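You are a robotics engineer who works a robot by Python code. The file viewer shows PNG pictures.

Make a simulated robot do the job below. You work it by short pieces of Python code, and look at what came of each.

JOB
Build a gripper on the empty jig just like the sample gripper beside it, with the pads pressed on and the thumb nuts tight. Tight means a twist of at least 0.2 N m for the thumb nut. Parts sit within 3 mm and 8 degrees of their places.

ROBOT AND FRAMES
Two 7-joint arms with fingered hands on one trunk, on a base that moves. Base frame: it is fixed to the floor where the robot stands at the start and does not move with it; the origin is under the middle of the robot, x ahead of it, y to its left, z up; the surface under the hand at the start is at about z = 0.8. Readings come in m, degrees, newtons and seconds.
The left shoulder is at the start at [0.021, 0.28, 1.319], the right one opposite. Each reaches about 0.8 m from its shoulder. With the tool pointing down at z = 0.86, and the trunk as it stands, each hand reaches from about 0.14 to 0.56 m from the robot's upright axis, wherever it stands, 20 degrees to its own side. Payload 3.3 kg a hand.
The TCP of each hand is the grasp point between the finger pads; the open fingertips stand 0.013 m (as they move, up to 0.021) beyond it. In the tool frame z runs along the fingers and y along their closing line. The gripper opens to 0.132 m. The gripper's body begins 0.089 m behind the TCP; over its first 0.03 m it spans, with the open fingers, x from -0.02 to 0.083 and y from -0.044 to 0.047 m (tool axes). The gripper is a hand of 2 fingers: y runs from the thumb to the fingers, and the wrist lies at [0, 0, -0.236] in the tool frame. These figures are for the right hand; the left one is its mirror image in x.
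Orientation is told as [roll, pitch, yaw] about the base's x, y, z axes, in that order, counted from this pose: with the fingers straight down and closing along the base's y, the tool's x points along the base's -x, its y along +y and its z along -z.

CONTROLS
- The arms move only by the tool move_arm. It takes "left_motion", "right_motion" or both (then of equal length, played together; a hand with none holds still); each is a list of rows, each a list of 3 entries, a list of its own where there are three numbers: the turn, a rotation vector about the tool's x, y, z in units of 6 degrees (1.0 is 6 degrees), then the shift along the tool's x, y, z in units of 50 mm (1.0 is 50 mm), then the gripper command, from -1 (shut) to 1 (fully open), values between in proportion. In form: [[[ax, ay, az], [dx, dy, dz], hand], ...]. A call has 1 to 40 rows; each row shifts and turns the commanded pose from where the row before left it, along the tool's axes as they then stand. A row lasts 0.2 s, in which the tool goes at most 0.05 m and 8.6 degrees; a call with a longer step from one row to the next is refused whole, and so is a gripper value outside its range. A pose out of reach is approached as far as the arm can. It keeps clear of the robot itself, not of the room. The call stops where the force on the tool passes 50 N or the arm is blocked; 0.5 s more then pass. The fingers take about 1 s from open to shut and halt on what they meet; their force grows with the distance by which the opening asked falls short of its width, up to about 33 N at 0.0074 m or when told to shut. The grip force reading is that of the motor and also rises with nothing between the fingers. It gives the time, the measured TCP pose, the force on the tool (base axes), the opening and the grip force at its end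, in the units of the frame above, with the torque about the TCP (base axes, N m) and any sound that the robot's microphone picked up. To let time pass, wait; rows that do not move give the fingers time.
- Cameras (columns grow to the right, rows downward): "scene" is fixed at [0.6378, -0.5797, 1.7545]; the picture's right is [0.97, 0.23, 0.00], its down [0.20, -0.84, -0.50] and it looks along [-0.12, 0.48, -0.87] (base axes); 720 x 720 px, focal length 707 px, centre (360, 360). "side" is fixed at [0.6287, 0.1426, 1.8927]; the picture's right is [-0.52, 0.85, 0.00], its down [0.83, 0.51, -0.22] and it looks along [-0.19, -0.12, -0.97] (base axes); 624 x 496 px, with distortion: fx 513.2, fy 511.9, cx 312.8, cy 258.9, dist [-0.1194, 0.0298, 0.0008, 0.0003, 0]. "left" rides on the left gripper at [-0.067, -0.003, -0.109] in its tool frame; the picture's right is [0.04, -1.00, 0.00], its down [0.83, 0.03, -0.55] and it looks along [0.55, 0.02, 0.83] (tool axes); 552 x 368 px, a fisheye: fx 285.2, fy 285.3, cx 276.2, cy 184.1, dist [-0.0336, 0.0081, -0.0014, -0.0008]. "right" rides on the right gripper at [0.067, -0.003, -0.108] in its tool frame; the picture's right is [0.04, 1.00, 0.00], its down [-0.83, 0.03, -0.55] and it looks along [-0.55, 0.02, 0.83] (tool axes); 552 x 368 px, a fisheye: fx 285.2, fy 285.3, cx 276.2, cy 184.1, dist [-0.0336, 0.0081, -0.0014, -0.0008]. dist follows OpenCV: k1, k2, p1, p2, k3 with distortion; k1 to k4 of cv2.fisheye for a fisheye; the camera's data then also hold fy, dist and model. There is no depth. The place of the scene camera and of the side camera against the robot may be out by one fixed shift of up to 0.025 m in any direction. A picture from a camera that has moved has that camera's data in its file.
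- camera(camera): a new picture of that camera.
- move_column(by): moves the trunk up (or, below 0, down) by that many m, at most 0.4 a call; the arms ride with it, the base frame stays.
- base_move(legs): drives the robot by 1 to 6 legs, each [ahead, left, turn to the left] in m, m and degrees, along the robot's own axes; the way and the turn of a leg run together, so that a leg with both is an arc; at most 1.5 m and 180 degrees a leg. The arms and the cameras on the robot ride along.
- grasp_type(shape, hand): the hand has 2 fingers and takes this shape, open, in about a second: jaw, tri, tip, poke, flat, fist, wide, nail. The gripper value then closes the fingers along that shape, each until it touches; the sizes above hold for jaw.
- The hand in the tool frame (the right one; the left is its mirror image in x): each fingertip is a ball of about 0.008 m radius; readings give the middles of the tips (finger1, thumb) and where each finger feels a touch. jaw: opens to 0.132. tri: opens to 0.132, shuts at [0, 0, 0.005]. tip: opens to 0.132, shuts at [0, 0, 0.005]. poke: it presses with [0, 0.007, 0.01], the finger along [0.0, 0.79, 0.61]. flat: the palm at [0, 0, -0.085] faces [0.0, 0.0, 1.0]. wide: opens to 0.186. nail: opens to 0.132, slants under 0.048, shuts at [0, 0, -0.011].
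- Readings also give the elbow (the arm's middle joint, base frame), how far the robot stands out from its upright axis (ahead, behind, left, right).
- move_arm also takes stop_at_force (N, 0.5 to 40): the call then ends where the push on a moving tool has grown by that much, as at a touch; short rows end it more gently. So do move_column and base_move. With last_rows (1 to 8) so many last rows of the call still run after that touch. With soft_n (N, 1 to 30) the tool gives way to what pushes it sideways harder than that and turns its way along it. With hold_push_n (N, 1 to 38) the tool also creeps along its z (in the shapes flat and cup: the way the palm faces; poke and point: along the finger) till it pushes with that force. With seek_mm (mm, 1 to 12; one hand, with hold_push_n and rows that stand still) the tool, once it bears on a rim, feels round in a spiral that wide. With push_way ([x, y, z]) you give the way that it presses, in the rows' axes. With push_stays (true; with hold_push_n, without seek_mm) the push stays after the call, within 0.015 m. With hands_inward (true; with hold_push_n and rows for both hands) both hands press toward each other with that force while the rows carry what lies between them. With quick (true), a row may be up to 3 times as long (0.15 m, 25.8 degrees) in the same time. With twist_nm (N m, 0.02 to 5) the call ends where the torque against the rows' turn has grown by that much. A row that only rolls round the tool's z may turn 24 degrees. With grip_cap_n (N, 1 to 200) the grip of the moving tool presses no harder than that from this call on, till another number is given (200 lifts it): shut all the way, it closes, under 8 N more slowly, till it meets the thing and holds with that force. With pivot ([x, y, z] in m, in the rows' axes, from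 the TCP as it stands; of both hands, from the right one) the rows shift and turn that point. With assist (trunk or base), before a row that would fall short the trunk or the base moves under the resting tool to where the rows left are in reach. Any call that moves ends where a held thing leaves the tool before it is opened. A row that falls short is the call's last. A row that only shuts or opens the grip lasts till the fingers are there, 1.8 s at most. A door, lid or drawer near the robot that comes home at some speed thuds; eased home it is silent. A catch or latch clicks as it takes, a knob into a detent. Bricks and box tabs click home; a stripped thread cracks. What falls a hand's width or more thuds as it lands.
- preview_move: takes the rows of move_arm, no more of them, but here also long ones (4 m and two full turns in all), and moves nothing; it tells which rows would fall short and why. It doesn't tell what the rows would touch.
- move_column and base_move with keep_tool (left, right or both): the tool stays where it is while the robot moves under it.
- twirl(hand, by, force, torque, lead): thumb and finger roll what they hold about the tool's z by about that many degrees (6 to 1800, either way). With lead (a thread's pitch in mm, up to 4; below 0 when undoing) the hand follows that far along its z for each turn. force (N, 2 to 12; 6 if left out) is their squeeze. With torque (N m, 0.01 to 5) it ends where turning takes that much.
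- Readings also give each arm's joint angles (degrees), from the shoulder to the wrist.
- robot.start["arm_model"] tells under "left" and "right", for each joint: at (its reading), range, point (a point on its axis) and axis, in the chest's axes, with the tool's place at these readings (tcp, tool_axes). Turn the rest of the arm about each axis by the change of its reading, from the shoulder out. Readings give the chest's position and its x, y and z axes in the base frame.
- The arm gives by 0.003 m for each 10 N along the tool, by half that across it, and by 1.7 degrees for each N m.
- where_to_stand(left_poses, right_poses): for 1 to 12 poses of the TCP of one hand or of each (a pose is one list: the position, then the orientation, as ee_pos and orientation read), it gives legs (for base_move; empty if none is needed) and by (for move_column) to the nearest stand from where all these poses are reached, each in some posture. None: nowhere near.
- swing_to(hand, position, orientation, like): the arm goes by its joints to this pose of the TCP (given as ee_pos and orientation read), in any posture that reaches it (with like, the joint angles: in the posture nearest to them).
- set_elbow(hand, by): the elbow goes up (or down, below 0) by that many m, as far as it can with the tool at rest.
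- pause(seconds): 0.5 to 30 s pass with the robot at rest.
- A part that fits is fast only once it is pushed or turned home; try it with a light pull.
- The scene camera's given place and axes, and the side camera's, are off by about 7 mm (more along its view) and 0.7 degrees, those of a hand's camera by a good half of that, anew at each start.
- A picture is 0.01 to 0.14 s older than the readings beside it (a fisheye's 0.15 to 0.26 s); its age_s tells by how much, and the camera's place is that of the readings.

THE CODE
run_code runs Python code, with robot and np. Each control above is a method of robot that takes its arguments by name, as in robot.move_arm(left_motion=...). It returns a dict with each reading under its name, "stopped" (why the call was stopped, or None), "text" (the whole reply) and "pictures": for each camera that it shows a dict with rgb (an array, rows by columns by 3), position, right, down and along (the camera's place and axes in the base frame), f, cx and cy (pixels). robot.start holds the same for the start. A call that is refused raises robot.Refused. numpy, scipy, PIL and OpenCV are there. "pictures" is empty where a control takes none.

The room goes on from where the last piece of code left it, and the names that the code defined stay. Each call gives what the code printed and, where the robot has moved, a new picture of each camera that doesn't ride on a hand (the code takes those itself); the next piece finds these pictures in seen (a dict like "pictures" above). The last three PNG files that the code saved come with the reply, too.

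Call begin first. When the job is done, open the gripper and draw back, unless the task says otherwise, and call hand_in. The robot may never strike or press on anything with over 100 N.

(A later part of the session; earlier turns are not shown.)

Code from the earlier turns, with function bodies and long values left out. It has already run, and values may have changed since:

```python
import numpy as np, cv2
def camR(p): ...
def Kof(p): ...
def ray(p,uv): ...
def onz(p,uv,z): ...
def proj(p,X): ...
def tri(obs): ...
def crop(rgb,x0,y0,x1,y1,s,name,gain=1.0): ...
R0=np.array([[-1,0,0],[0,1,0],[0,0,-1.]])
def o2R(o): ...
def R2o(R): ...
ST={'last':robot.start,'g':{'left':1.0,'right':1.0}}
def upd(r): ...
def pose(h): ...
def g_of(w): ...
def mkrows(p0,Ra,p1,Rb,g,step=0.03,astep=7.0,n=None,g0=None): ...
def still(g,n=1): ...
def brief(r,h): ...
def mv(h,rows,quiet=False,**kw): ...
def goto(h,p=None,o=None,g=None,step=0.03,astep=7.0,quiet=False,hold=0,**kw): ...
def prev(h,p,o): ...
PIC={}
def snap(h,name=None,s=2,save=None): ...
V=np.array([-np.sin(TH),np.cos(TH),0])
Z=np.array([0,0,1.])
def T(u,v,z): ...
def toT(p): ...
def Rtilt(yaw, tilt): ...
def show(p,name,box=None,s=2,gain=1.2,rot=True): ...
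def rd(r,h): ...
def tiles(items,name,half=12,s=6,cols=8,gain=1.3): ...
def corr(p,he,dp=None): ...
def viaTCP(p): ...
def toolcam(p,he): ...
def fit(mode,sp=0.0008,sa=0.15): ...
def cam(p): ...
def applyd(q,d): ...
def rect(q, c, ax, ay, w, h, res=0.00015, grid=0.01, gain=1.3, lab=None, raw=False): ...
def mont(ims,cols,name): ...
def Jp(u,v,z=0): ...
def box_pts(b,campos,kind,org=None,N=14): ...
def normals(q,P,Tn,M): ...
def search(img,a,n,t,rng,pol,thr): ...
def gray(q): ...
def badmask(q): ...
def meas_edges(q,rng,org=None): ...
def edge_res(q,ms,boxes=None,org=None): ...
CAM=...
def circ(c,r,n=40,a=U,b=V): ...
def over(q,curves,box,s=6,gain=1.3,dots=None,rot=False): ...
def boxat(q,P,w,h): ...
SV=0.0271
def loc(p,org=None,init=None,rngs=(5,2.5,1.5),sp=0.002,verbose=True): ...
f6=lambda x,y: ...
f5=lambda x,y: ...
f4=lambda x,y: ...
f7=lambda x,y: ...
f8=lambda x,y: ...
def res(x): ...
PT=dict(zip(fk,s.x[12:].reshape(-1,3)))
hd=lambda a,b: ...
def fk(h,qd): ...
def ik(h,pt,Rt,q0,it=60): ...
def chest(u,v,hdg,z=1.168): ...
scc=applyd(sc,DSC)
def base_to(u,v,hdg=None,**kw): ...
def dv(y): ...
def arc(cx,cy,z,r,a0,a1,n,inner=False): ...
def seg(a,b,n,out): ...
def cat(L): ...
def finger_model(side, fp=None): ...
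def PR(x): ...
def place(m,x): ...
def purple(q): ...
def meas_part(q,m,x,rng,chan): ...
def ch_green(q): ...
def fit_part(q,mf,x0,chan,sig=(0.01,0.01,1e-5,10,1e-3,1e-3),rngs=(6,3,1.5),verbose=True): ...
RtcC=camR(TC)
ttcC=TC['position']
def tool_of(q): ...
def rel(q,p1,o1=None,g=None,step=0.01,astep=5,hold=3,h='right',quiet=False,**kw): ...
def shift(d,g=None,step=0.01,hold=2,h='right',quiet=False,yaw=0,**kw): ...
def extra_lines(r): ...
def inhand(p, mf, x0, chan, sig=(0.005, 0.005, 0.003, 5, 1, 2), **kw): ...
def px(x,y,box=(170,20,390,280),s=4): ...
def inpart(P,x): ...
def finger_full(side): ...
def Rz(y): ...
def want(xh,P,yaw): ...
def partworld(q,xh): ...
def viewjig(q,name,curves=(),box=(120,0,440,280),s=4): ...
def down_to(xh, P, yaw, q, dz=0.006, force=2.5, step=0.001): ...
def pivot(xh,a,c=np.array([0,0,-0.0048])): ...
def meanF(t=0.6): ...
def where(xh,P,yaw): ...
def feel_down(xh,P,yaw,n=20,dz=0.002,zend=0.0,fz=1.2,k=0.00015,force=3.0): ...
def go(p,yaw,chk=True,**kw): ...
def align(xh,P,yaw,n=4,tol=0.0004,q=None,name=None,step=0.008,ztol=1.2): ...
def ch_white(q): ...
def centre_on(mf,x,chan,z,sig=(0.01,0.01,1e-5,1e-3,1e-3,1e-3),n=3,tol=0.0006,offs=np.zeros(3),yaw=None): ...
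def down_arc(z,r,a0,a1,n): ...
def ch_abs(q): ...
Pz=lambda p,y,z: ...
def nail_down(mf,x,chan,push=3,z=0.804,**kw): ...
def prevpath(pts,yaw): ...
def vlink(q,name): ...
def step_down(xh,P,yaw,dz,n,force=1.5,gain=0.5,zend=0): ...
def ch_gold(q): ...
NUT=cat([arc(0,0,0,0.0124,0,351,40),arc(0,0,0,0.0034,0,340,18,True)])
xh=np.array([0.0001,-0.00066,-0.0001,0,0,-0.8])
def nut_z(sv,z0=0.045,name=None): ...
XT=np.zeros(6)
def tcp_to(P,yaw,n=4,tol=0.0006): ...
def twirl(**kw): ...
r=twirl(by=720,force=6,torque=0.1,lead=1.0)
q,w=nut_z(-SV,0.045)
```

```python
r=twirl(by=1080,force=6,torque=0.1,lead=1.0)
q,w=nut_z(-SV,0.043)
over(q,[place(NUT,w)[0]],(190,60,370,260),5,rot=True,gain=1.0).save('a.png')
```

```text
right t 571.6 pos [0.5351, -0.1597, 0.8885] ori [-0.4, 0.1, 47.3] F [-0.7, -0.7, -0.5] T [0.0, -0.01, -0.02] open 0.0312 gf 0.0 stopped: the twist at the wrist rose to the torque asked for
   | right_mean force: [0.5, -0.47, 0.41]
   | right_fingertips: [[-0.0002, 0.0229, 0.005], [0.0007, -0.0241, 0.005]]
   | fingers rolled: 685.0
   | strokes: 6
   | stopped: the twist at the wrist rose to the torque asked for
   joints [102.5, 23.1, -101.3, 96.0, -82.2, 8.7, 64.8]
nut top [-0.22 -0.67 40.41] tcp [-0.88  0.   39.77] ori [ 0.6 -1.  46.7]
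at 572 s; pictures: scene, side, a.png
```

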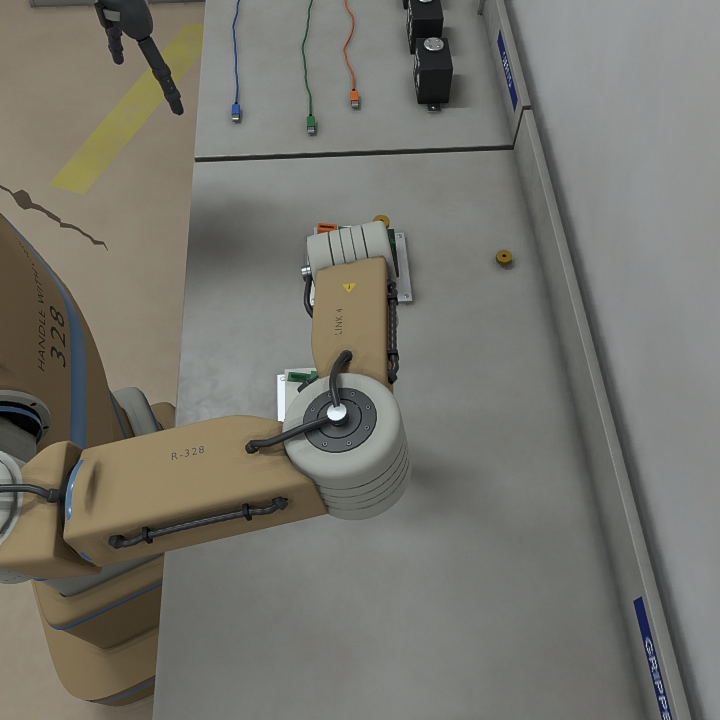

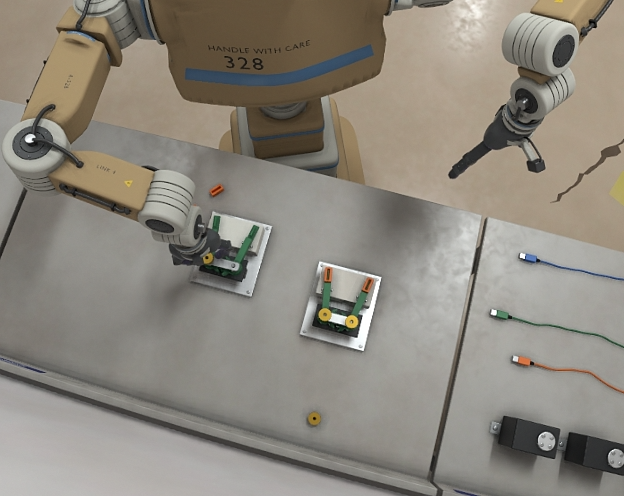

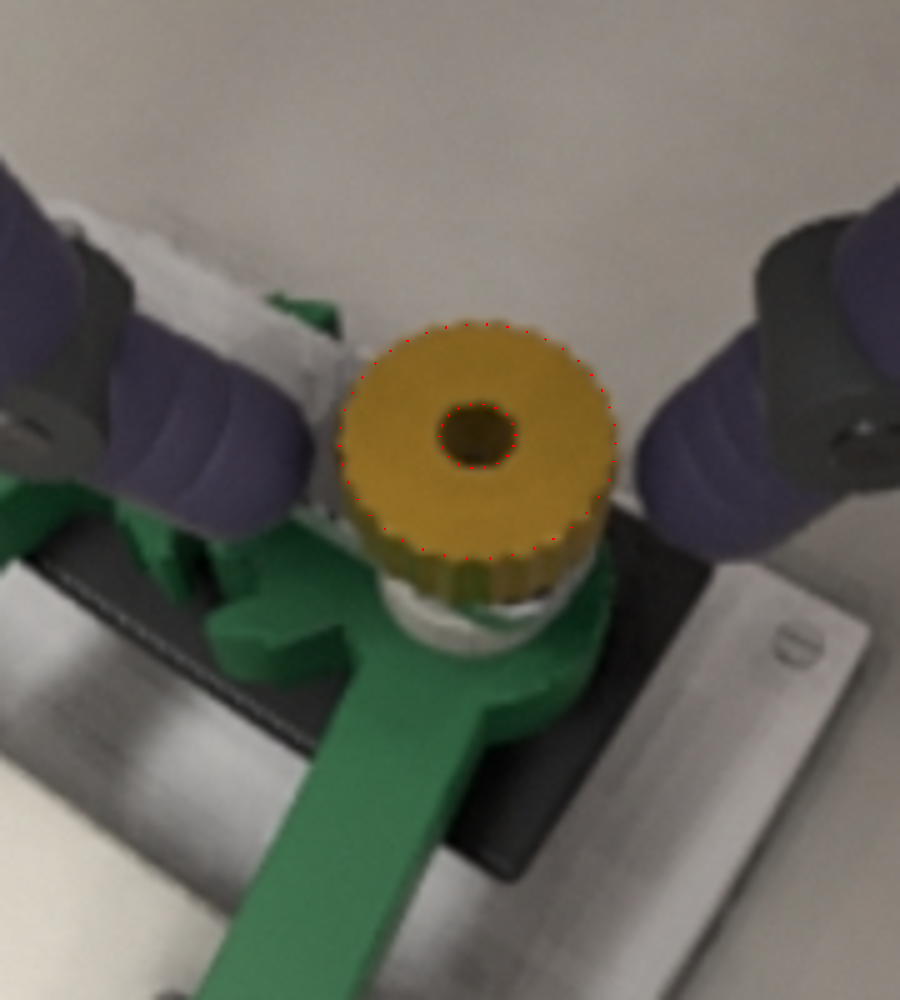

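```python
mv('right',still(g_of(0.038),3),quiet=True)
def roll(deg,g=None,step=6,hold=2,**kw):   # positive: clockwise seen from above
    g=ST['g']['right'] if g is None else g; n=int(np.ceil(abs(deg)/step))
    return mv('right',[[[0,0,float(deg/n/6)],[0,0,0],float(g)] for _ in range(n)]+still(g,hold),**kw)
roll(-80,step=10,quiet=True); ST['d']=None
q=tcp_to(Jp(0,-SV,0.0435),127); q,w=nut_z(-SV,0.043)
def torque(n=6):
    Ts=[]
    for i in range(n): r=mv('right',still(ST['g']['right'],1),quiet=True); Ts.append(r['right_wrist_torque'])
    return np.mean(Ts,0),r
T0,_=torque(); print('zero',T0)
r=mv('right',still(-1,4),grip_cap_n=28); T1,_=torque(); print('gripped',T1,r['right_mean force'])
for i in range(12):
    r=roll(3,step=1.5,hold=1,quiet=True); Tq,r=torque(4); print(r['right_orientation'][2],Tq.round(3),r['right_ft_force'],r['right_finger_force']); extra=[l for l in r['text'].split('\n') if 'sound' in l]
    if extra: print(extra)
    if Tq[2]-T0[2]>0.28: break
```

```text
err u,v,z mm [ 0.05  0.07 -0.39] yaw,roll,pitch 0.33 [-0.21  0.3 ]
nut top [ 0.12 -0.06 43.77] tcp [ 0.05  0.07 43.1 ] ori [ -0.2   0.3 127.3]
zero [ 0.01   -0.      0.0017]
right t 578.4 pos [0.533, -0.1572, 0.8866] ori [0.0, 0.2, 127.5] F [0.1, 4.7, 0.8] T [-0.01, 0.02, 0.07] open 0.0221 gf 27.7 stopped: None
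gripped [0.0133 0.0183 0.0367] [0.17, 1.37, -0.07]
124.4 [0.002 0.015 0.065] [0.2, 2.8, 0.0] 27.8
121.6 [-0.012 -0.015  0.065] [0.6, -1.7, 0.0] 28.0
118.5 [0.01  0.008 0.105] [1.3, -0.7, 0.6] 28.1
115.7 [0.012 0.002 0.128] [1.1, -0.3, -0.1] 27.9
112.9 [ 0.022 -0.012  0.155] [2.3, 1.1, -0.5] 28.0
109.6 [-0.005 -0.005  0.152] [1.5, 0.6, -0.7] 27.8
106.8 [ 0.005 -0.042  0.172] [4.1, 0.4, 0.4] 27.9
103.8 [-0.012 -0.02   0.185] [2.1, -0.1, -0.7] 28.5
100.7 [0.002 0.    0.185] [1.4, 3.6, 0.3] 27.9
97.8 [ 0.01  -0.012  0.205] [1.9, 1.0, 0.2] 27.9
94.7 [-0.01  -0.018  0.2  ] [2.0, 0.2, -0.1] 27.9
91.8 [-0.01  -0.005  0.212] [0.7, 1.9, 0.7] 28.8
at 604 s; pictures: scene, side
```

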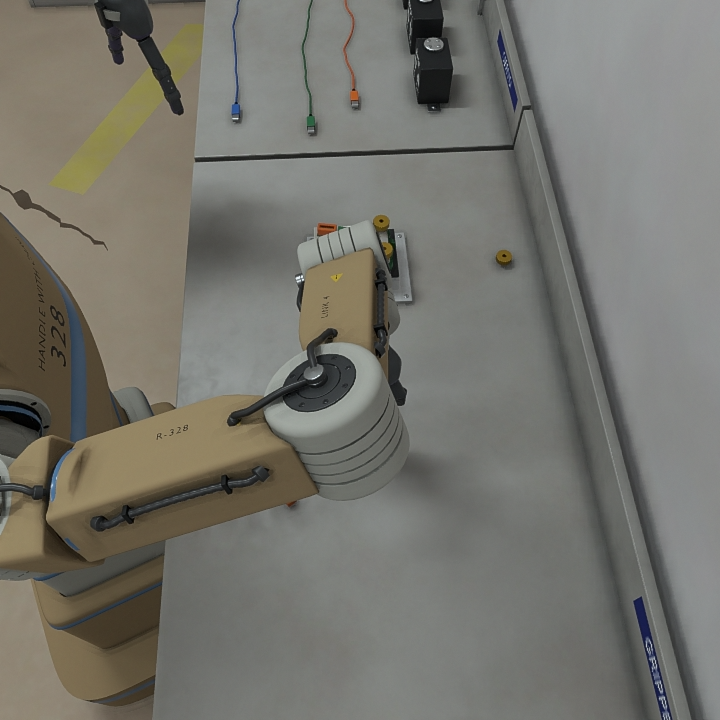

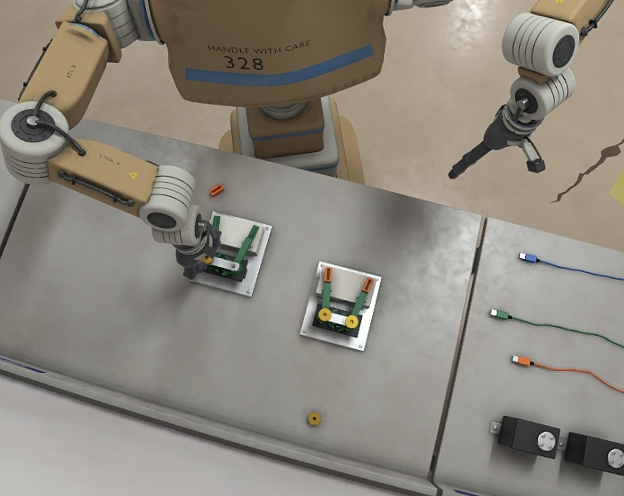

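```python
bx=(225,115,335,225); ims=[crop(snap('right')['rgb'],*bx,5,None,1.2).rotate(180)]
for i in range(12):
    r=roll(4,step=2,hold=1,quiet=True); Tq,r=torque(4); print(r['right_orientation'][2],Tq.round(3),r['right_ft_force'],r['right_finger_force'],r['right_opening'],r.get('right_touch')); extra=[l for l in r['text'].split('\n') if 'sound' in l]
    if extra: print(extra)
    if Tq[2]>0.295 or extra: break
Tq,r=torque(8); print(Tq)
ims.append(crop(snap('right')['rgb'],*bx,5,None,1.2).rotate(180)); mont(ims,2,'a.png')
```

```text
87.8 [-0.005 -0.04   0.22 ] [3.3, 0.7, 0.3] 28.3 0.0212 [[-0.0002, 0.0124, 0.0037], [0.0003, -0.0125, 0.0045]]
83.8 [-0.01  -0.005  0.28 ] [2.8, 2.3, -2.2] 28.1 0.0212 [[0.0004, 0.0127, 0.0039], [0.0, -0.0129, 0.0041]]
79.9 [ 0.005 -0.028  0.242] [3.7, 0.8, -1.0] 28.0 0.0212 [[0.0003, 0.0135, 0.004], [0.0004, -0.0131, 0.0048]]
75.8 [ 0.    -0.012  0.238] [0.8, 0.3, -1.5] 27.7 0.0212 [[-0.0001, 0.0137, 0.004], [-0.0001, -0.012, 0.0038]]
71.9 [-0.008 -0.008  0.275] [1.4, 0.0, 0.1] 28.1 0.0212 [[0.0004, 0.0129, 0.0038], [-0.0001, -0.013, 0.0041]]
67.8 [-0.028 -0.028  0.275] [1.4, 0.5, 0.0] 28.4 0.0211 [[-0.0009, 0.0126, 0.0041], [-0.0001, -0.0134, 0.0035]]
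63.7 [ 0.002 -0.03   0.285] [4.2, 2.3, 0.2] 27.9 0.0211 [[-0.0001, 0.0114, 0.0043], [0.0002, -0.013, 0.0046]]
60.1 [ 0.005 -0.025  0.325] [4.5, 1.5, -1.6] 28.4 0.0211 [[0.0003, 0.0126, 0.0036], [0.0001, -0.013, 0.0043]]
[ 0.0012 -0.0125  0.3263]
at 622 s; pictures: scene, side, a.png
```

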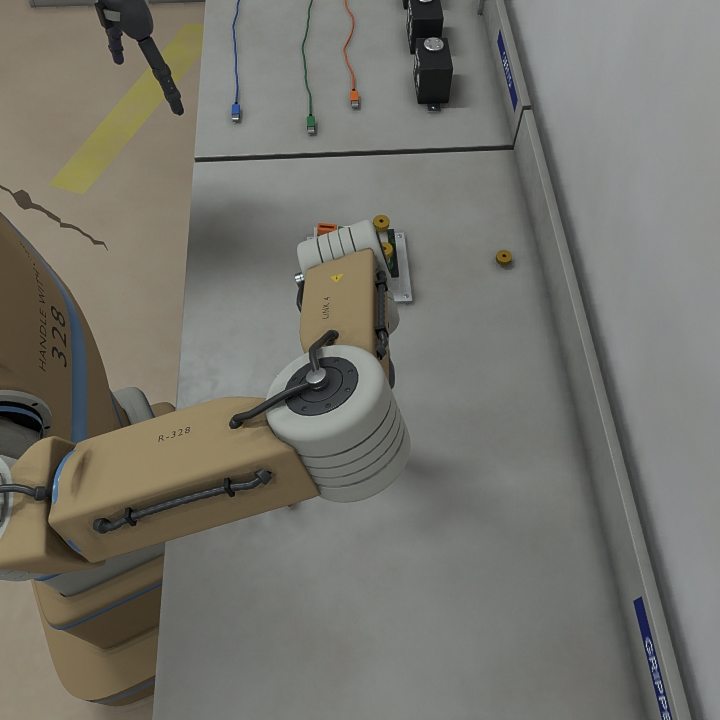

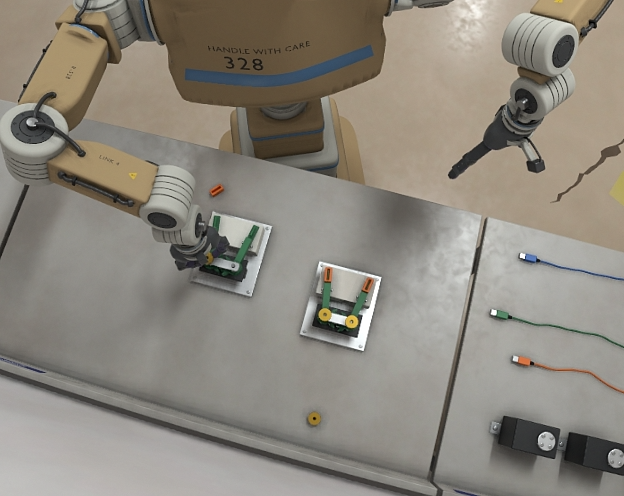

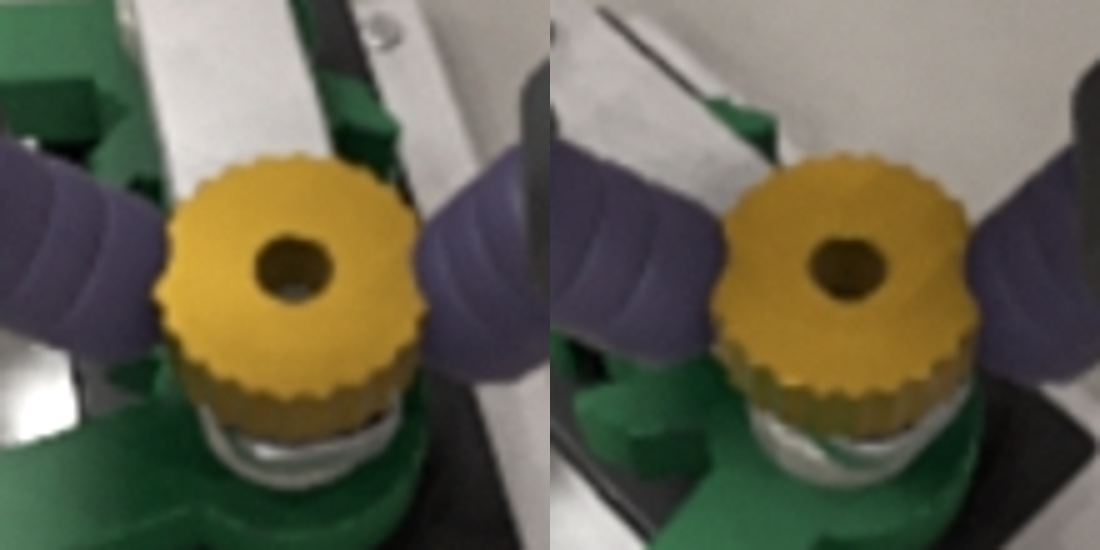

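```python
r=mv('right',still(g_of(0.028),1)+still(g_of(0.038),3)); assert r['right_opening']>0.03
shift([0,0,0.04],step=0.008,hold=0,quiet=True)
for k in ('padA','padB'): print(k,[prev('right',np.r_[PT[k][:2],z],[0,0,y]).split('\n')[0][:90] for z,y in ((0.9,-25),(0.813,-25))])
e1=onz(scc,[f6(95,665),f6(173,732)],0.814); e2=onz(scc,[f6(366,820),f6(426,897)],0.814); print(hd(*e1),hd(*e2))
```

```text
right t 624.8 pos [0.5347, -0.1589, 0.8865] ori [-0.7, 0.0, 59.5] F [-0.1, -0.4, -0.3] T [0.0, -0.01, -0.04] open 0.0363 gf 0.0 stopped: None
padA ['right hand would fall short: row 11 (row 11: joint 7 at its end (1 is at the shoulder); sh', 'right hand would fall short: row 11 (row 11: joint 5, 7 at its end (1 is at the shoulder);']
padB ['every row is in reach', 'every row is in reach']
-26.90142656712945 -37.94277675365439
at 626 s; pictures: scene, side
```

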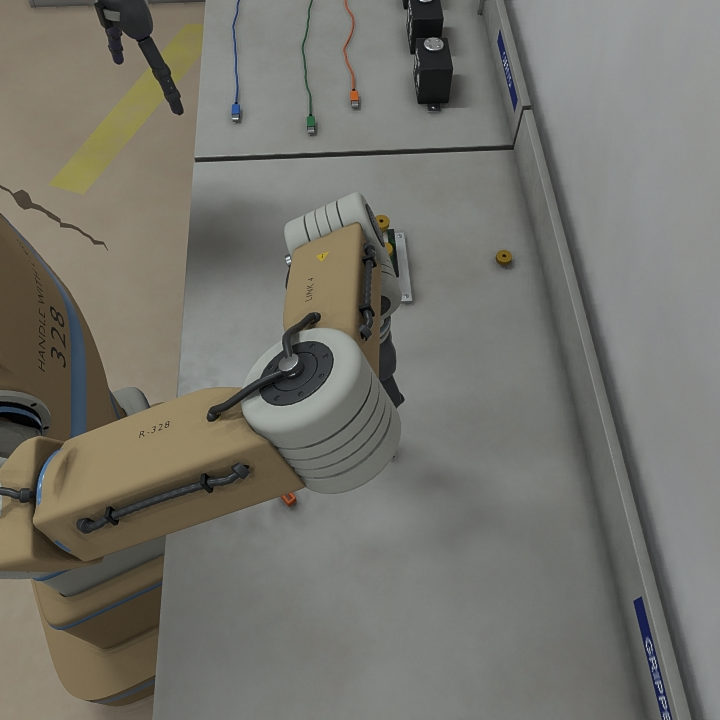

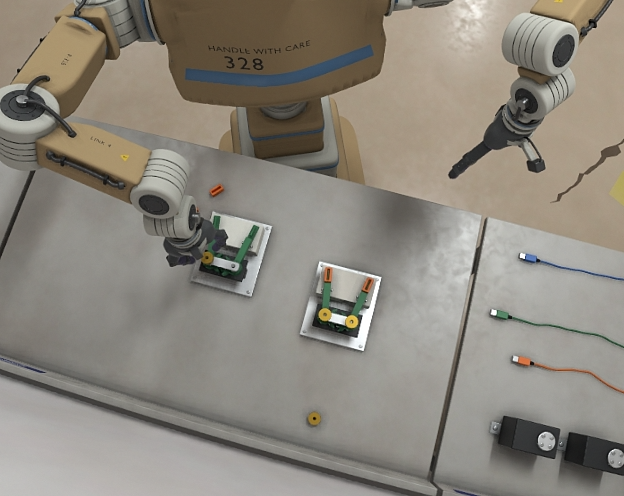

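```python
r=mv('right',still(g_of(0.026),6)); p=snap('right'); _,qh=inhand(p,NUT,xh,ch_gold,verbose=False) if False else (None,None)
qh=dict(p); qh['position']=R0@ttcC; qh['right'],qh['down'],qh['along']=(R0@RtcC).T
rect(qh,np.array([-0.010,0,0.025]),[0,-1,0],[0,0,-1],0.19,0.09,0.00016,grid=0.01).save('a.png')
```

```text
right t 627.8 pos [0.5356, -0.1586, 0.929] ori [-0.7, 0.0, 59.5] F [0.1, -0.1, 0.3] T [-0.05, 0.06, 0.01] open 0.026 gf 0.0 stopped: None
at 628 s; pictures: scene, side, a.png
```

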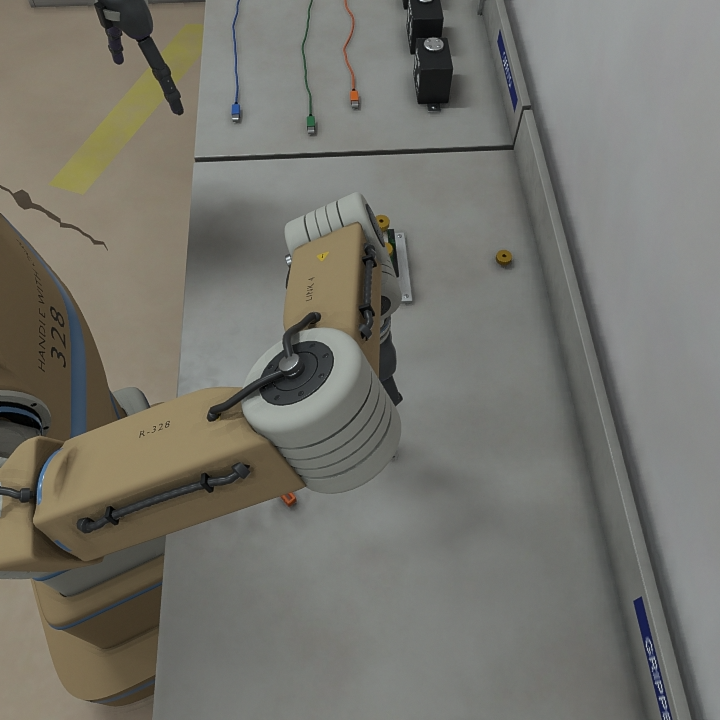

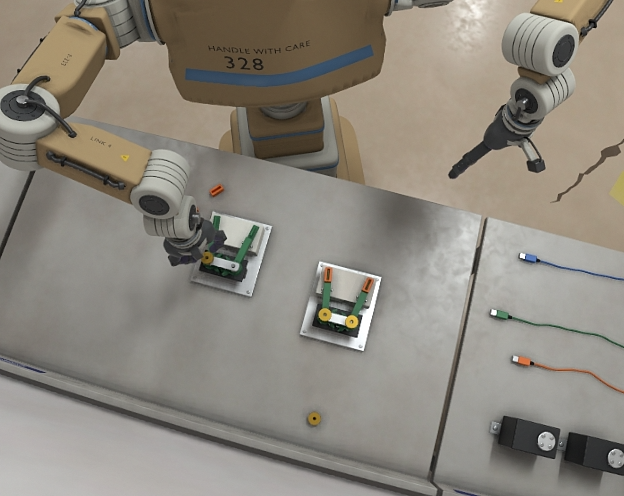

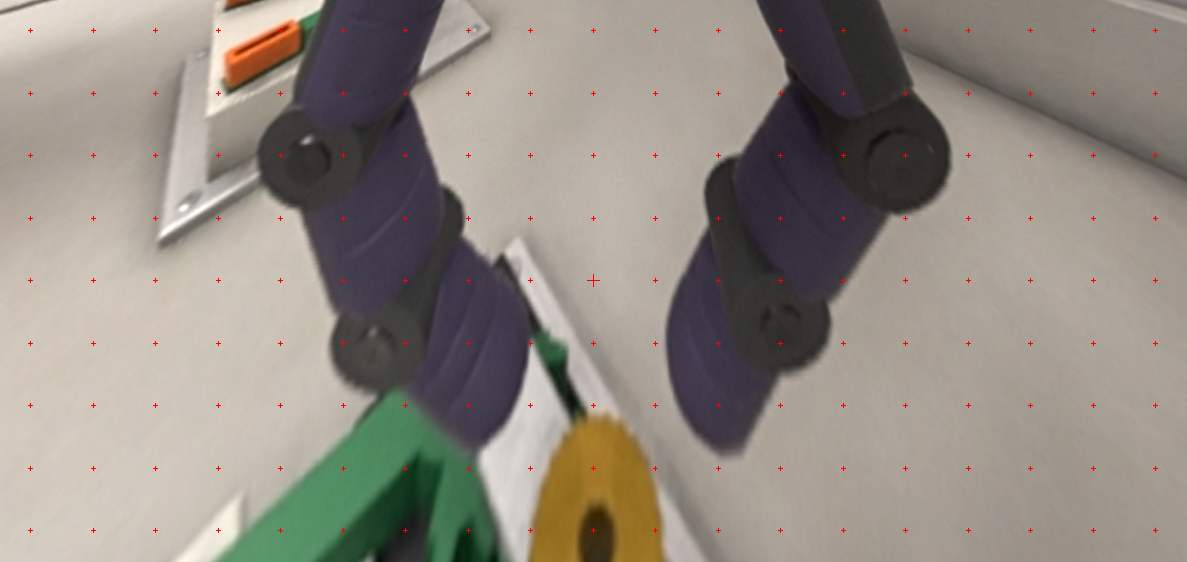

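```python
print(prevpath([np.r_[PT['padB'][:2],0.92],np.r_[PT['padB'][:2],0.813]],142))
go(np.r_[PT['padB'][:2],0.92],142,quiet=True)
go(np.r_[PT['padB'][:2],0.85],142,step=0.015,hold=4)
p=snap('right','p0'); q=loc(p,rngs=(6,3,1.5),sp=0.004); show(p,'b.png')
mont([rect(cam(p),np.r_[PT['padB'][:2],0.813],dv(142),-dv(232),0.05,0.03,0.00008,grid=0.005),rect(cam(p),np.r_[PT['padA'][:2],0.813],dv(153),-dv(243),0.05,0.03,0.00008,grid=0.005),
 rect(CAM['c0'],np.r_[PT['padB'][:2],0.813],dv(142),-dv(232),0.05,0.03,0.00008,grid=0.005),rect(CAM['c5'],np.r_[PT['padB'][:2],0.813],dv(142),-dv(232),0.05,0.03,0.00008,grid=0.005),
 rect(CAM['c3'],np.r_[PT['padB'][:2],0.813],dv(142),-dv(232),0.05,0.03,0.00008,grid=0.005),rect(CAM['r1'],np.r_[PT['padB'][:2],0.813],dv(142),-dv(232),0.05,0.03,0.00008,grid=0.005)],2,'a.png')
```

```text
every row is in reach
   joints [124.2, 35.5, -115.6, 140.7, -66.1, 11.8, 0.0]
right t 632.5 pos [0.4572, -0.2796, 0.8523] ori [0.4, 0.1, 141.9] F [0.0, 0.2, -0.7] T [0.01, -0.01, 0.0] open 0.0261 gf 0.0 stopped: None
   joints [111.9, 32.5, -122.1, 136.6, -63.6, -2.6, -3.6]
loc d mm [ 1.79  1.37 -1.25] deg [ 0.07 -0.08  0.13] n 38 inl 36 med 0.09
at 632 s; pictures: scene, side, b.png, a.png
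```

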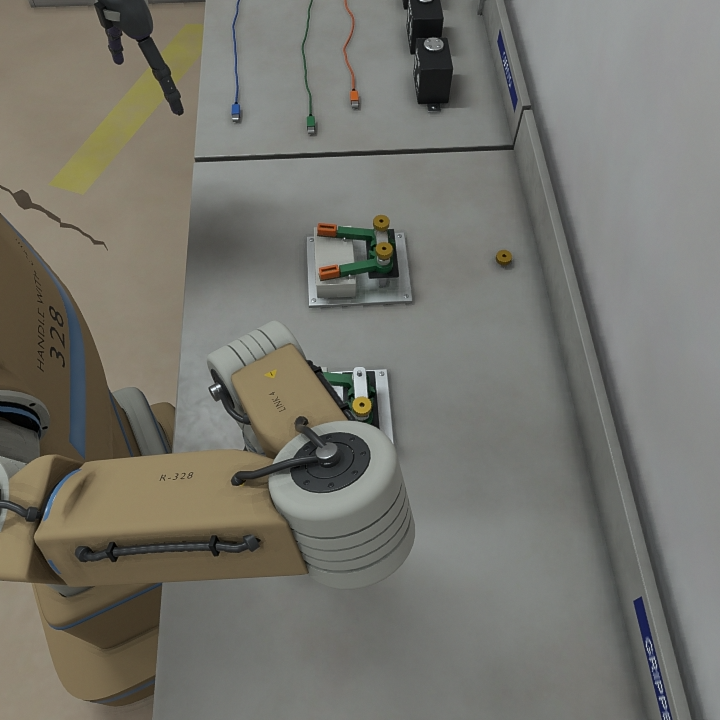

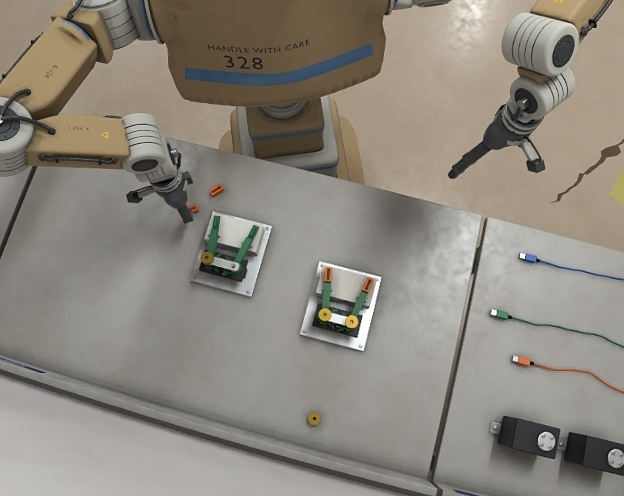

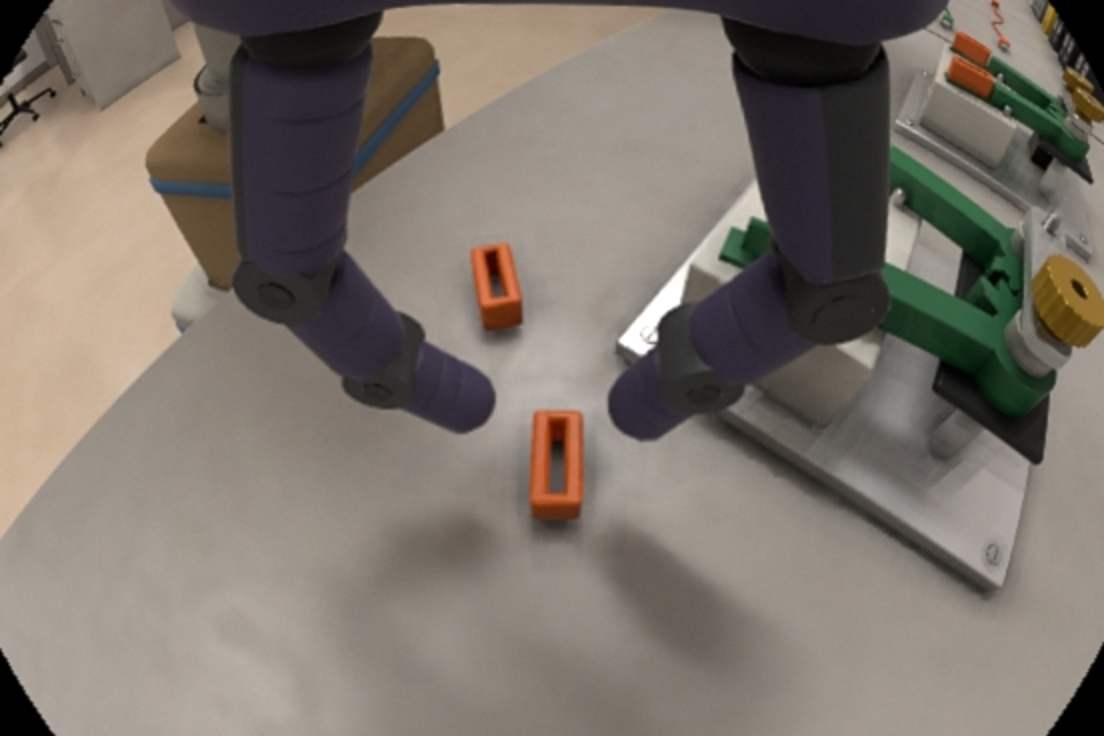

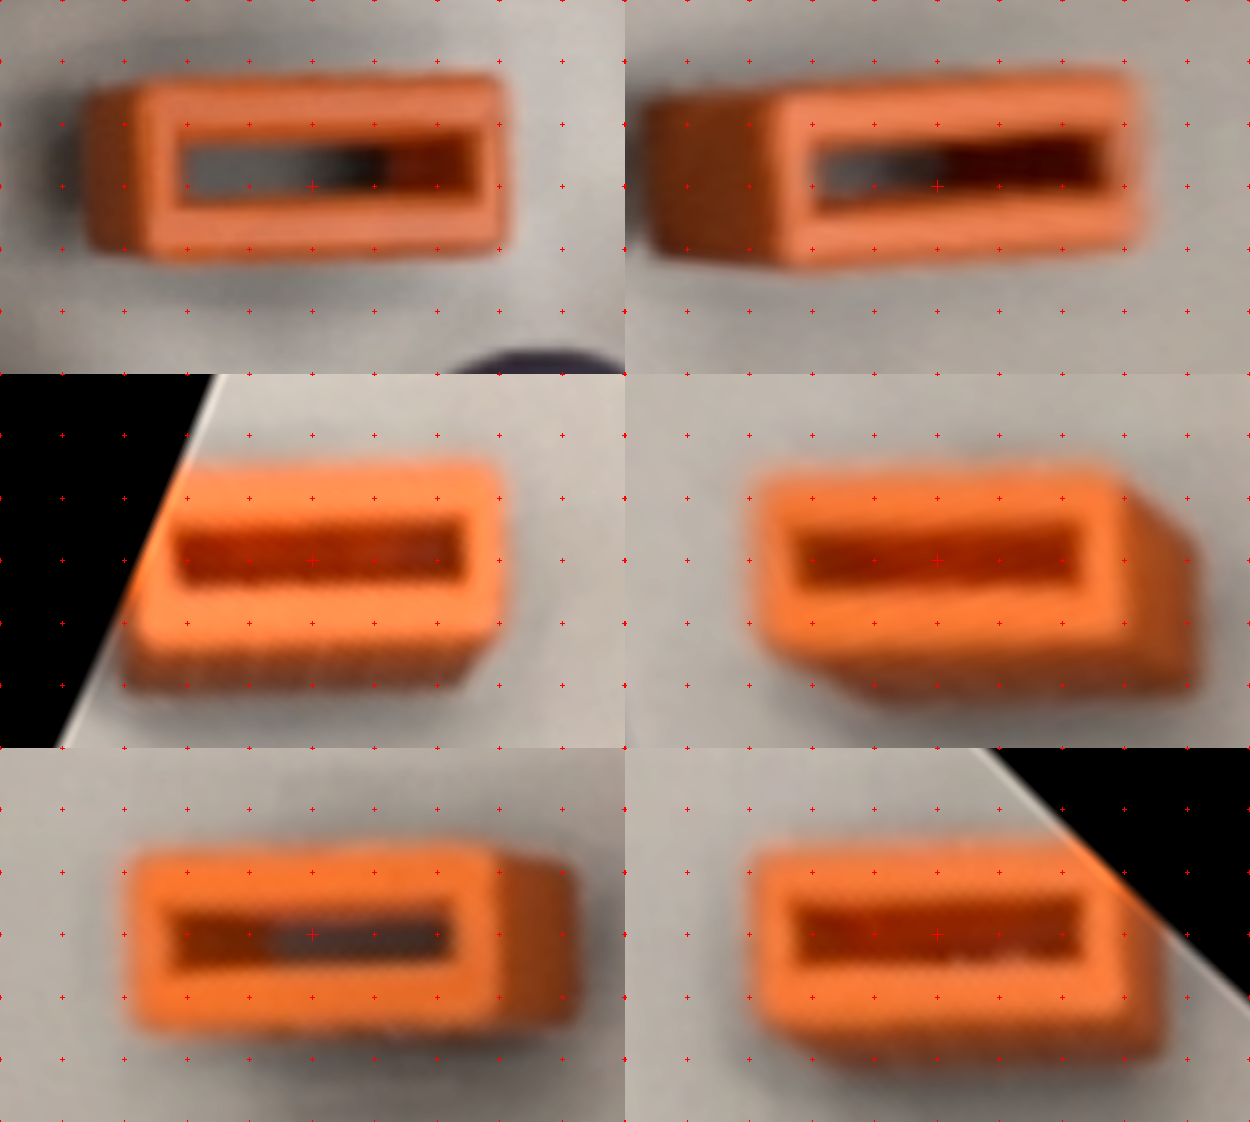

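```python
def pad_model(L=0.0148,W=0.0074,l=0.0115,w=0.0025):
    return cat([seg((-L+.002,W,-.001),(L-.002,W,-.001),14,(0,1,0)),seg((-L+.002,-W,-.001),(L-.002,-W,-.001),14,(0,-1,0)),seg((L-.0003,-W+.002,-.0003),(L-.0003,W-.002,-.0003),7,(1,0,0)),seg((-L+.0003,-W+.002,-.0003),(-L+.0003,W-.002,-.0003),7,(-1,0,0)),
      seg((-l+.001,w,0),(l-.001,w,0),12,(0,-1,0)),seg((-l+.001,-w,0),(l-.001,-w,0),12,(0,1,0)),seg((l,-.0013,0),(l,.0013,0),4,(-1,0,0)),seg((-l,-.0013,0),(-l,.0013,0),4,(1,0,0))])
PAD=pad_model()
def ch_or(q): a=q['rgb'].astype(float); return (a[...,0]-a[...,2],-1,8),(a[...,0],-1,6)
for z in (0.813,0.8145,0.816):
    print(z,[ (toT(fit_part(qq,PAD,np.r_[PT['padB'][:2],z,143,0,0],ch_or,sig=(0.01,0.01,1e-5,10,1e-3,1e-3),rngs=(3,2,1.5),verbose=False)[:3])*1000)[:2].round(2) for qq in (q,CAM['c3'],CAM['c0'],CAM['c5'],CAM['r1'])])
# rib in side view
qq=loc(PIC['sa5'],rngs=(6,3,1.5),sp=0.004); q2=loc(PIC['f1j'],rngs=(6,3,1.5),sp=0.004); q3=loc(PIC['f2j'],rngs=(6,3,1.5),sp=0.004)
hR=Jp(0,-SV); yR=206.6
ims=[rect(qq,hR+0.085*dv(yR)+0.002*dv(yR+90)+0.008*Z,-dv(yR),-Z,0.05,0.03,0.00008,grid=0.005,gain=1.7,lab='near face plane'),rect(qq,hR+0.085*dv(yR)+0.013*Z,-dv(yR),dv(yR+90),0.05,0.03,0.00008,grid=0.005,gain=1.7,lab='z13'),
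rect(q2,hR+0.085*dv(yR)+0.013*Z,-dv(yR),dv(yR+90),0.05,0.03,0.00008,grid=0.005,gain=1.7,lab='z13 from hub'),rect(q3,Jp(0,SV)+0.085*dv(187.1)+0.013*Z,-dv(187.1),dv(277.1),0.05,0.03,0.00008,grid=0.005,gain=1.7,lab='left z13 from hub')]
mont(ims,2,'a.png')
```

```text
0.813 [array([ 357.15, -397.61]), array([ 356.74, -398.02]), array([ 355.59, -397.82]), array([ 356.2 , -398.36]), array([ 356.37, -398.38])]
0.8145 [array([ 357.56, -398.14]), array([ 356.3 , -397.19]), array([ 356.22, -397.77]), array([ 356.18, -397.3 ]), array([ 356.44, -397.64])]
0.816 [array([ 357.97, -398.68]), array([ 355.85, -396.35]), array([ 356.84, -397.72]), array([ 356.15, -396.24]), array([ 356.5, -396.9])]
loc d mm [-0.59 -1.14 -0.08] deg [ 0.09 -0.01 -0.08] n 60 inl 60 med 0.1
loc d mm [ 1.39  1.16 -0.51] deg [ 0.04  0.09 -0.12] n 86 inl 84 med 0.13
loc d mm [ 0.85  1.2  -0.95] deg [ 0.    0.03 -0.04] n 68 inl 67 med 0.07
at 632 s; pictures: a.png
```

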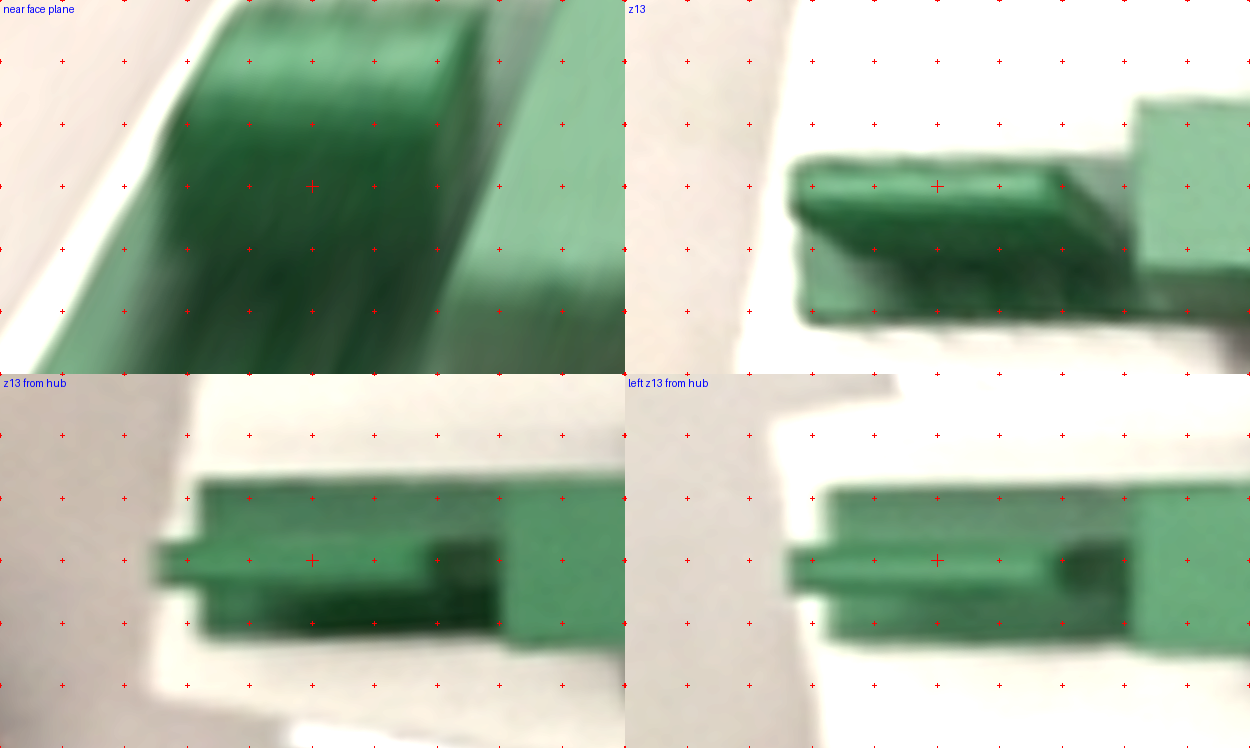

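```python
sg=(0.01,0.01,1e-5,10,1e-3,1e-3)
def pick_pad(x0):
    q=cam(snap('right')); xp=fit_part(q,PAD,x0,ch_or,sig=sg,rngs=(6,3,1.5))
    xp,q=centre_on(PAD,xp,ch_or,0.832,sig=sg,n=1,yaw=0,tol=0); xp,q=centre_on(PAD,xp,ch_or,0.8153,sig=sg,n=4,tol=0.0006)
    p=snap('right'); p0,R=tool_of(cam(p)); print('tcp',p0)
    xe,qe=inhand(p,PAD,[0,0,0.8138-p0[2],0,0,0],ch_or,sig=(0.005,0.005,1e-5,5,1e-3,1e-3))
    xfree,_=inhand(p,PAD,xe,ch_or,sig=(0.005,0.005,0.005,5,1e-3,1e-3))
    assert abs(xe[1])<0.002 and abs(xe[0])<0.002
    r=mv('right',still(-1,4),grip_cap_n=18); extra_lines(r)
    r=shift([0,0,0.024],step=0.008,hold=3); extra_lines(r)
    xh,qh=inhand(snap('right'),PAD,xe,ch_or,sig=(0.005,0.005,0.0003,5,3,3))
    mont([over(qe,[place(PAD,xe)[0]],(230,110,330,220),6,rot=True,gain=1.2),over(qh,[place(PAD,xh)[0]],(230,110,330,220),6,rot=True,gain=1.2)],2,'a.png')
    return xe,xh,qe,qh
xe,xh,qe,qh=pick_pad(np.r_[PT['padB'][:2],0.8138,143,0,0])
```

```text
part [ 455.71 -277.13  813.8 ] [143.39  -0.    -0.  ] n 50 of 74 med 0.13
   to go [  0.03   2.21 -19.6 ] yaw 143.4
   to go [-0.36  0.47  1.97] yaw 143.5
   to go [ -0.36   0.46 -14.73] yaw 143.5
   to go [-0.77 -0.16  0.06] yaw 143.8
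   to go [-0.57 -0.01  0.11] yaw 143.7
tcp [ 0.4563 -0.2773  0.8152]
part [ 0.33  0.48 -1.39] [-0.11 -0.   -0.  ] n 62 of 74 med 0.27
part [ 0.8   0.48 -2.18] [-0.16 -0.   -0.  ] n 62 of 74 med 0.31
right t 638.5 pos [0.4572, -0.2774, 0.8151] ori [-0.1, -0.3, 143.9] F [0.3, 0.6, 0.2] T [-0.02, 0.0, 0.0] open 0.0114 gf 18.2 stopped: None
   | right_mean force: [-0.09, 0.1, 0.15]
   | right_fingertips: [[-0.0005, 0.0141, 0.0048], [0.0, -0.0119, 0.0041]]
   | right_touch: [[0.0007, 0.0078, 0.0054], [0.0005, -0.0068, 0.0045]]
right t 639.8 pos [0.4562, -0.2776, 0.8395] ori [-0.1, -0.3, 143.9] F [-0.3, -0.3, 0.0] T [0.0, 0.0, 0.0] open 0.0114 gf 17.7 stopped: None
   | right_mean force: [-0.16, 0.16, 0.47]
   | right_fingertips: [[-0.0005, 0.0141, 0.0048], [0.0, -0.0119, 0.0041]]
   | right_touch: [[-0.0001, 0.0077, 0.0052], [0.0009, -0.0069, 0.0046]]
part [ 1.07  0.53 -1.5 ] [ 0.07 -3.37 -1.26] n 42 of 74 med 0.26
at 640 s; pictures: scene, side, a.png
```

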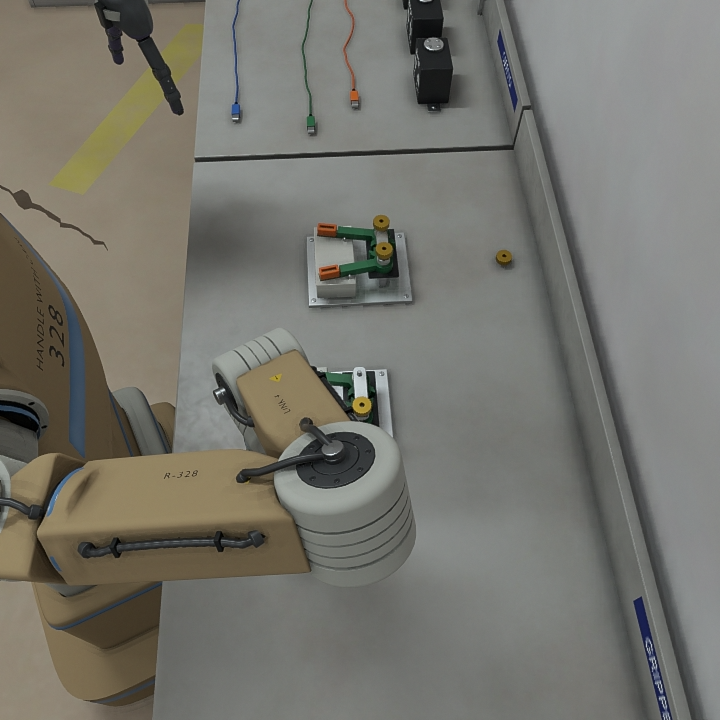

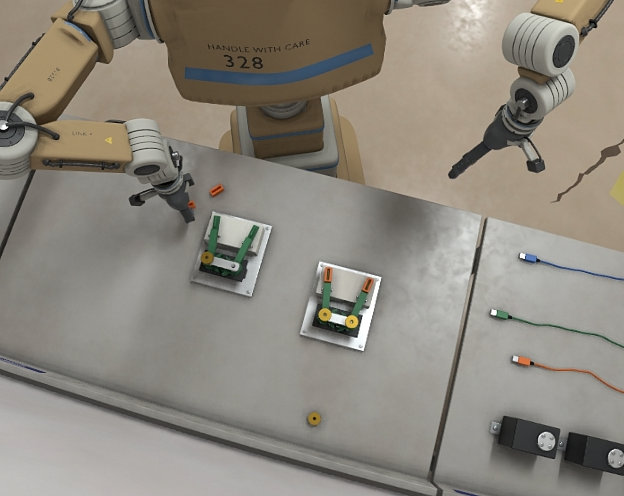

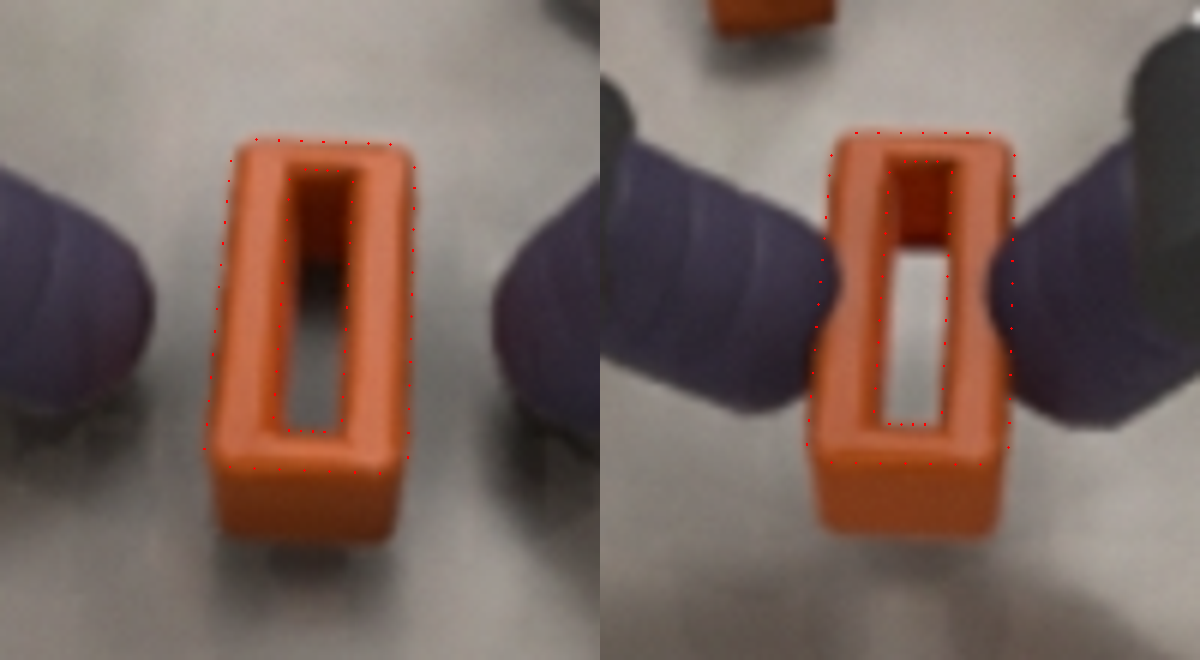

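```python
PAD2=cat([PAD,seg((-0.0145,-0.005,-0.0137),(-0.0145,0.005,-0.0137),7,(-0.3,0,-1)),seg((-0.0135,0.0074,-0.004),(-0.0135,0.0074,-0.012),6,(0.5,1,0)),seg((-0.0135,-0.0074,-0.004),(-0.0135,-0.0074,-0.012),6,(0.5,-1,0)),
 seg((-0.002,0.0022,-0.0135),(0.009,0.0022,-0.0135),8,(0,-0.5,-1)),seg((-0.002,-0.0022,-0.0135),(0.009,-0.0022,-0.0135),8,(0,0.5,-1)),seg((0.0113,-0.001,-0.0137),(0.0113,0.001,-0.0137),3,(-0.3,0,-1))])
a=fit_part(qe,PAD2,xe,ch_or,sig=(0.005,0.005,0.0002,5,3,3),rngs=(2,1.5)); b=fit_part(qh,PAD2,xh,ch_or,sig=(0.005,0.005,0.0002,5,3,3),rngs=(2,1.5))
xh=xe+(b-a); print(xh*[1e3,1e3,1e3,1,1,1])
mont([over(qe,[place(PAD2,a)[0]],(230,110,330,220),6,rot=True,gain=1.2),over(qh,[place(PAD2,b)[0]],(230,110,330,220),6,rot=True,gain=1.2)],2,'a.png')
pj=Jp(0,-SV)+0.085*dv(206.6)
go(np.r_[pose('right')[0][:2],0.90],144,step=0.015,quiet=True)
go(np.r_[pj[:2]-0.004*V[:2]*0,0.90],206.6,step=0.015,astep=6,hold=3)
p=snap('right','p3'); q=loc(p,rngs=(8,4,2.5,1.5),sp=0.004)
x2,_=inhand(p,PAD2,b,ch_or,sig=(0.005,0.005,0.0002,5,3,3),rngs=(2,1.5))
FMa=cat([seg((0.022,0.007,0),(0.067,0.007,0),24,(0,1,0)),seg((0.022,-0.007,0),(0.067,-0.007,0),24,(0,-1,0)),seg((0.069,-0.005,0),(0.069,0.005,0),8,(1,0,0)),seg((0.080,0.007,-0.011),(0.099,0.007,-0.011),10,(0,1,0)),seg((0.080,-0.007,-0.011),(0.099,-0.007,-0.011),10,(0,-1,0))])
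w=fit_part(q,FMa,np.r_[Jp(0,-SV,0.014),206.6,0,0],ch_green,sig=(0.0004,0.0004,1e-5,2,0.01,0.01),rngs=(3,2,1.5)); print(toT(w[:3]-Jp(0,-SV))*1000)
viewjig(q,'b.png',[(place(FMa,w)[0],2)],box=(150,0,420,240))
```

```text
part [ 0.54  0.49 -1.85] [-0.19  0.23 -0.67] n 100 of 112 med 0.26
part [ 1.01  0.51 -1.5 ] [ 0.16  0.13 -1.48] n 81 of 112 med 0.45
[ 0.7978  0.4986 -1.0312  0.2415 -0.0966 -0.8066]
   joints [122.3, 34.3, -117.3, 140.3, -65.5, 9.0, -2.2]
right t 644.1 pos [0.4571, -0.1973, 0.8991] ori [0.0, 0.2, -153.4] F [-0.1, -0.1, -0.6] T [-0.01, -0.02, 0.03] open 0.0114 gf 18.2 stopped: None
   joints [119.9, 20.6, -117.0, 122.9, -62.4, 13.0, -67.6]
loc d mm [0.36 1.8  0.11] deg [-0.01  0.04 -0.11] n 59 inl 56 med 0.1
part [ 0.84  0.5  -1.5 ] [ 0.31  0.17 -0.54] n 80 of 112 med 0.5
part [ 534.27 -159.23  858.5 ] [206.72  -0.     0.  ] n 54 of 76 med 0.19
[-0.0228  0.1492 13.9997]
at 644 s; pictures: scene, side, a.png, b.png
```

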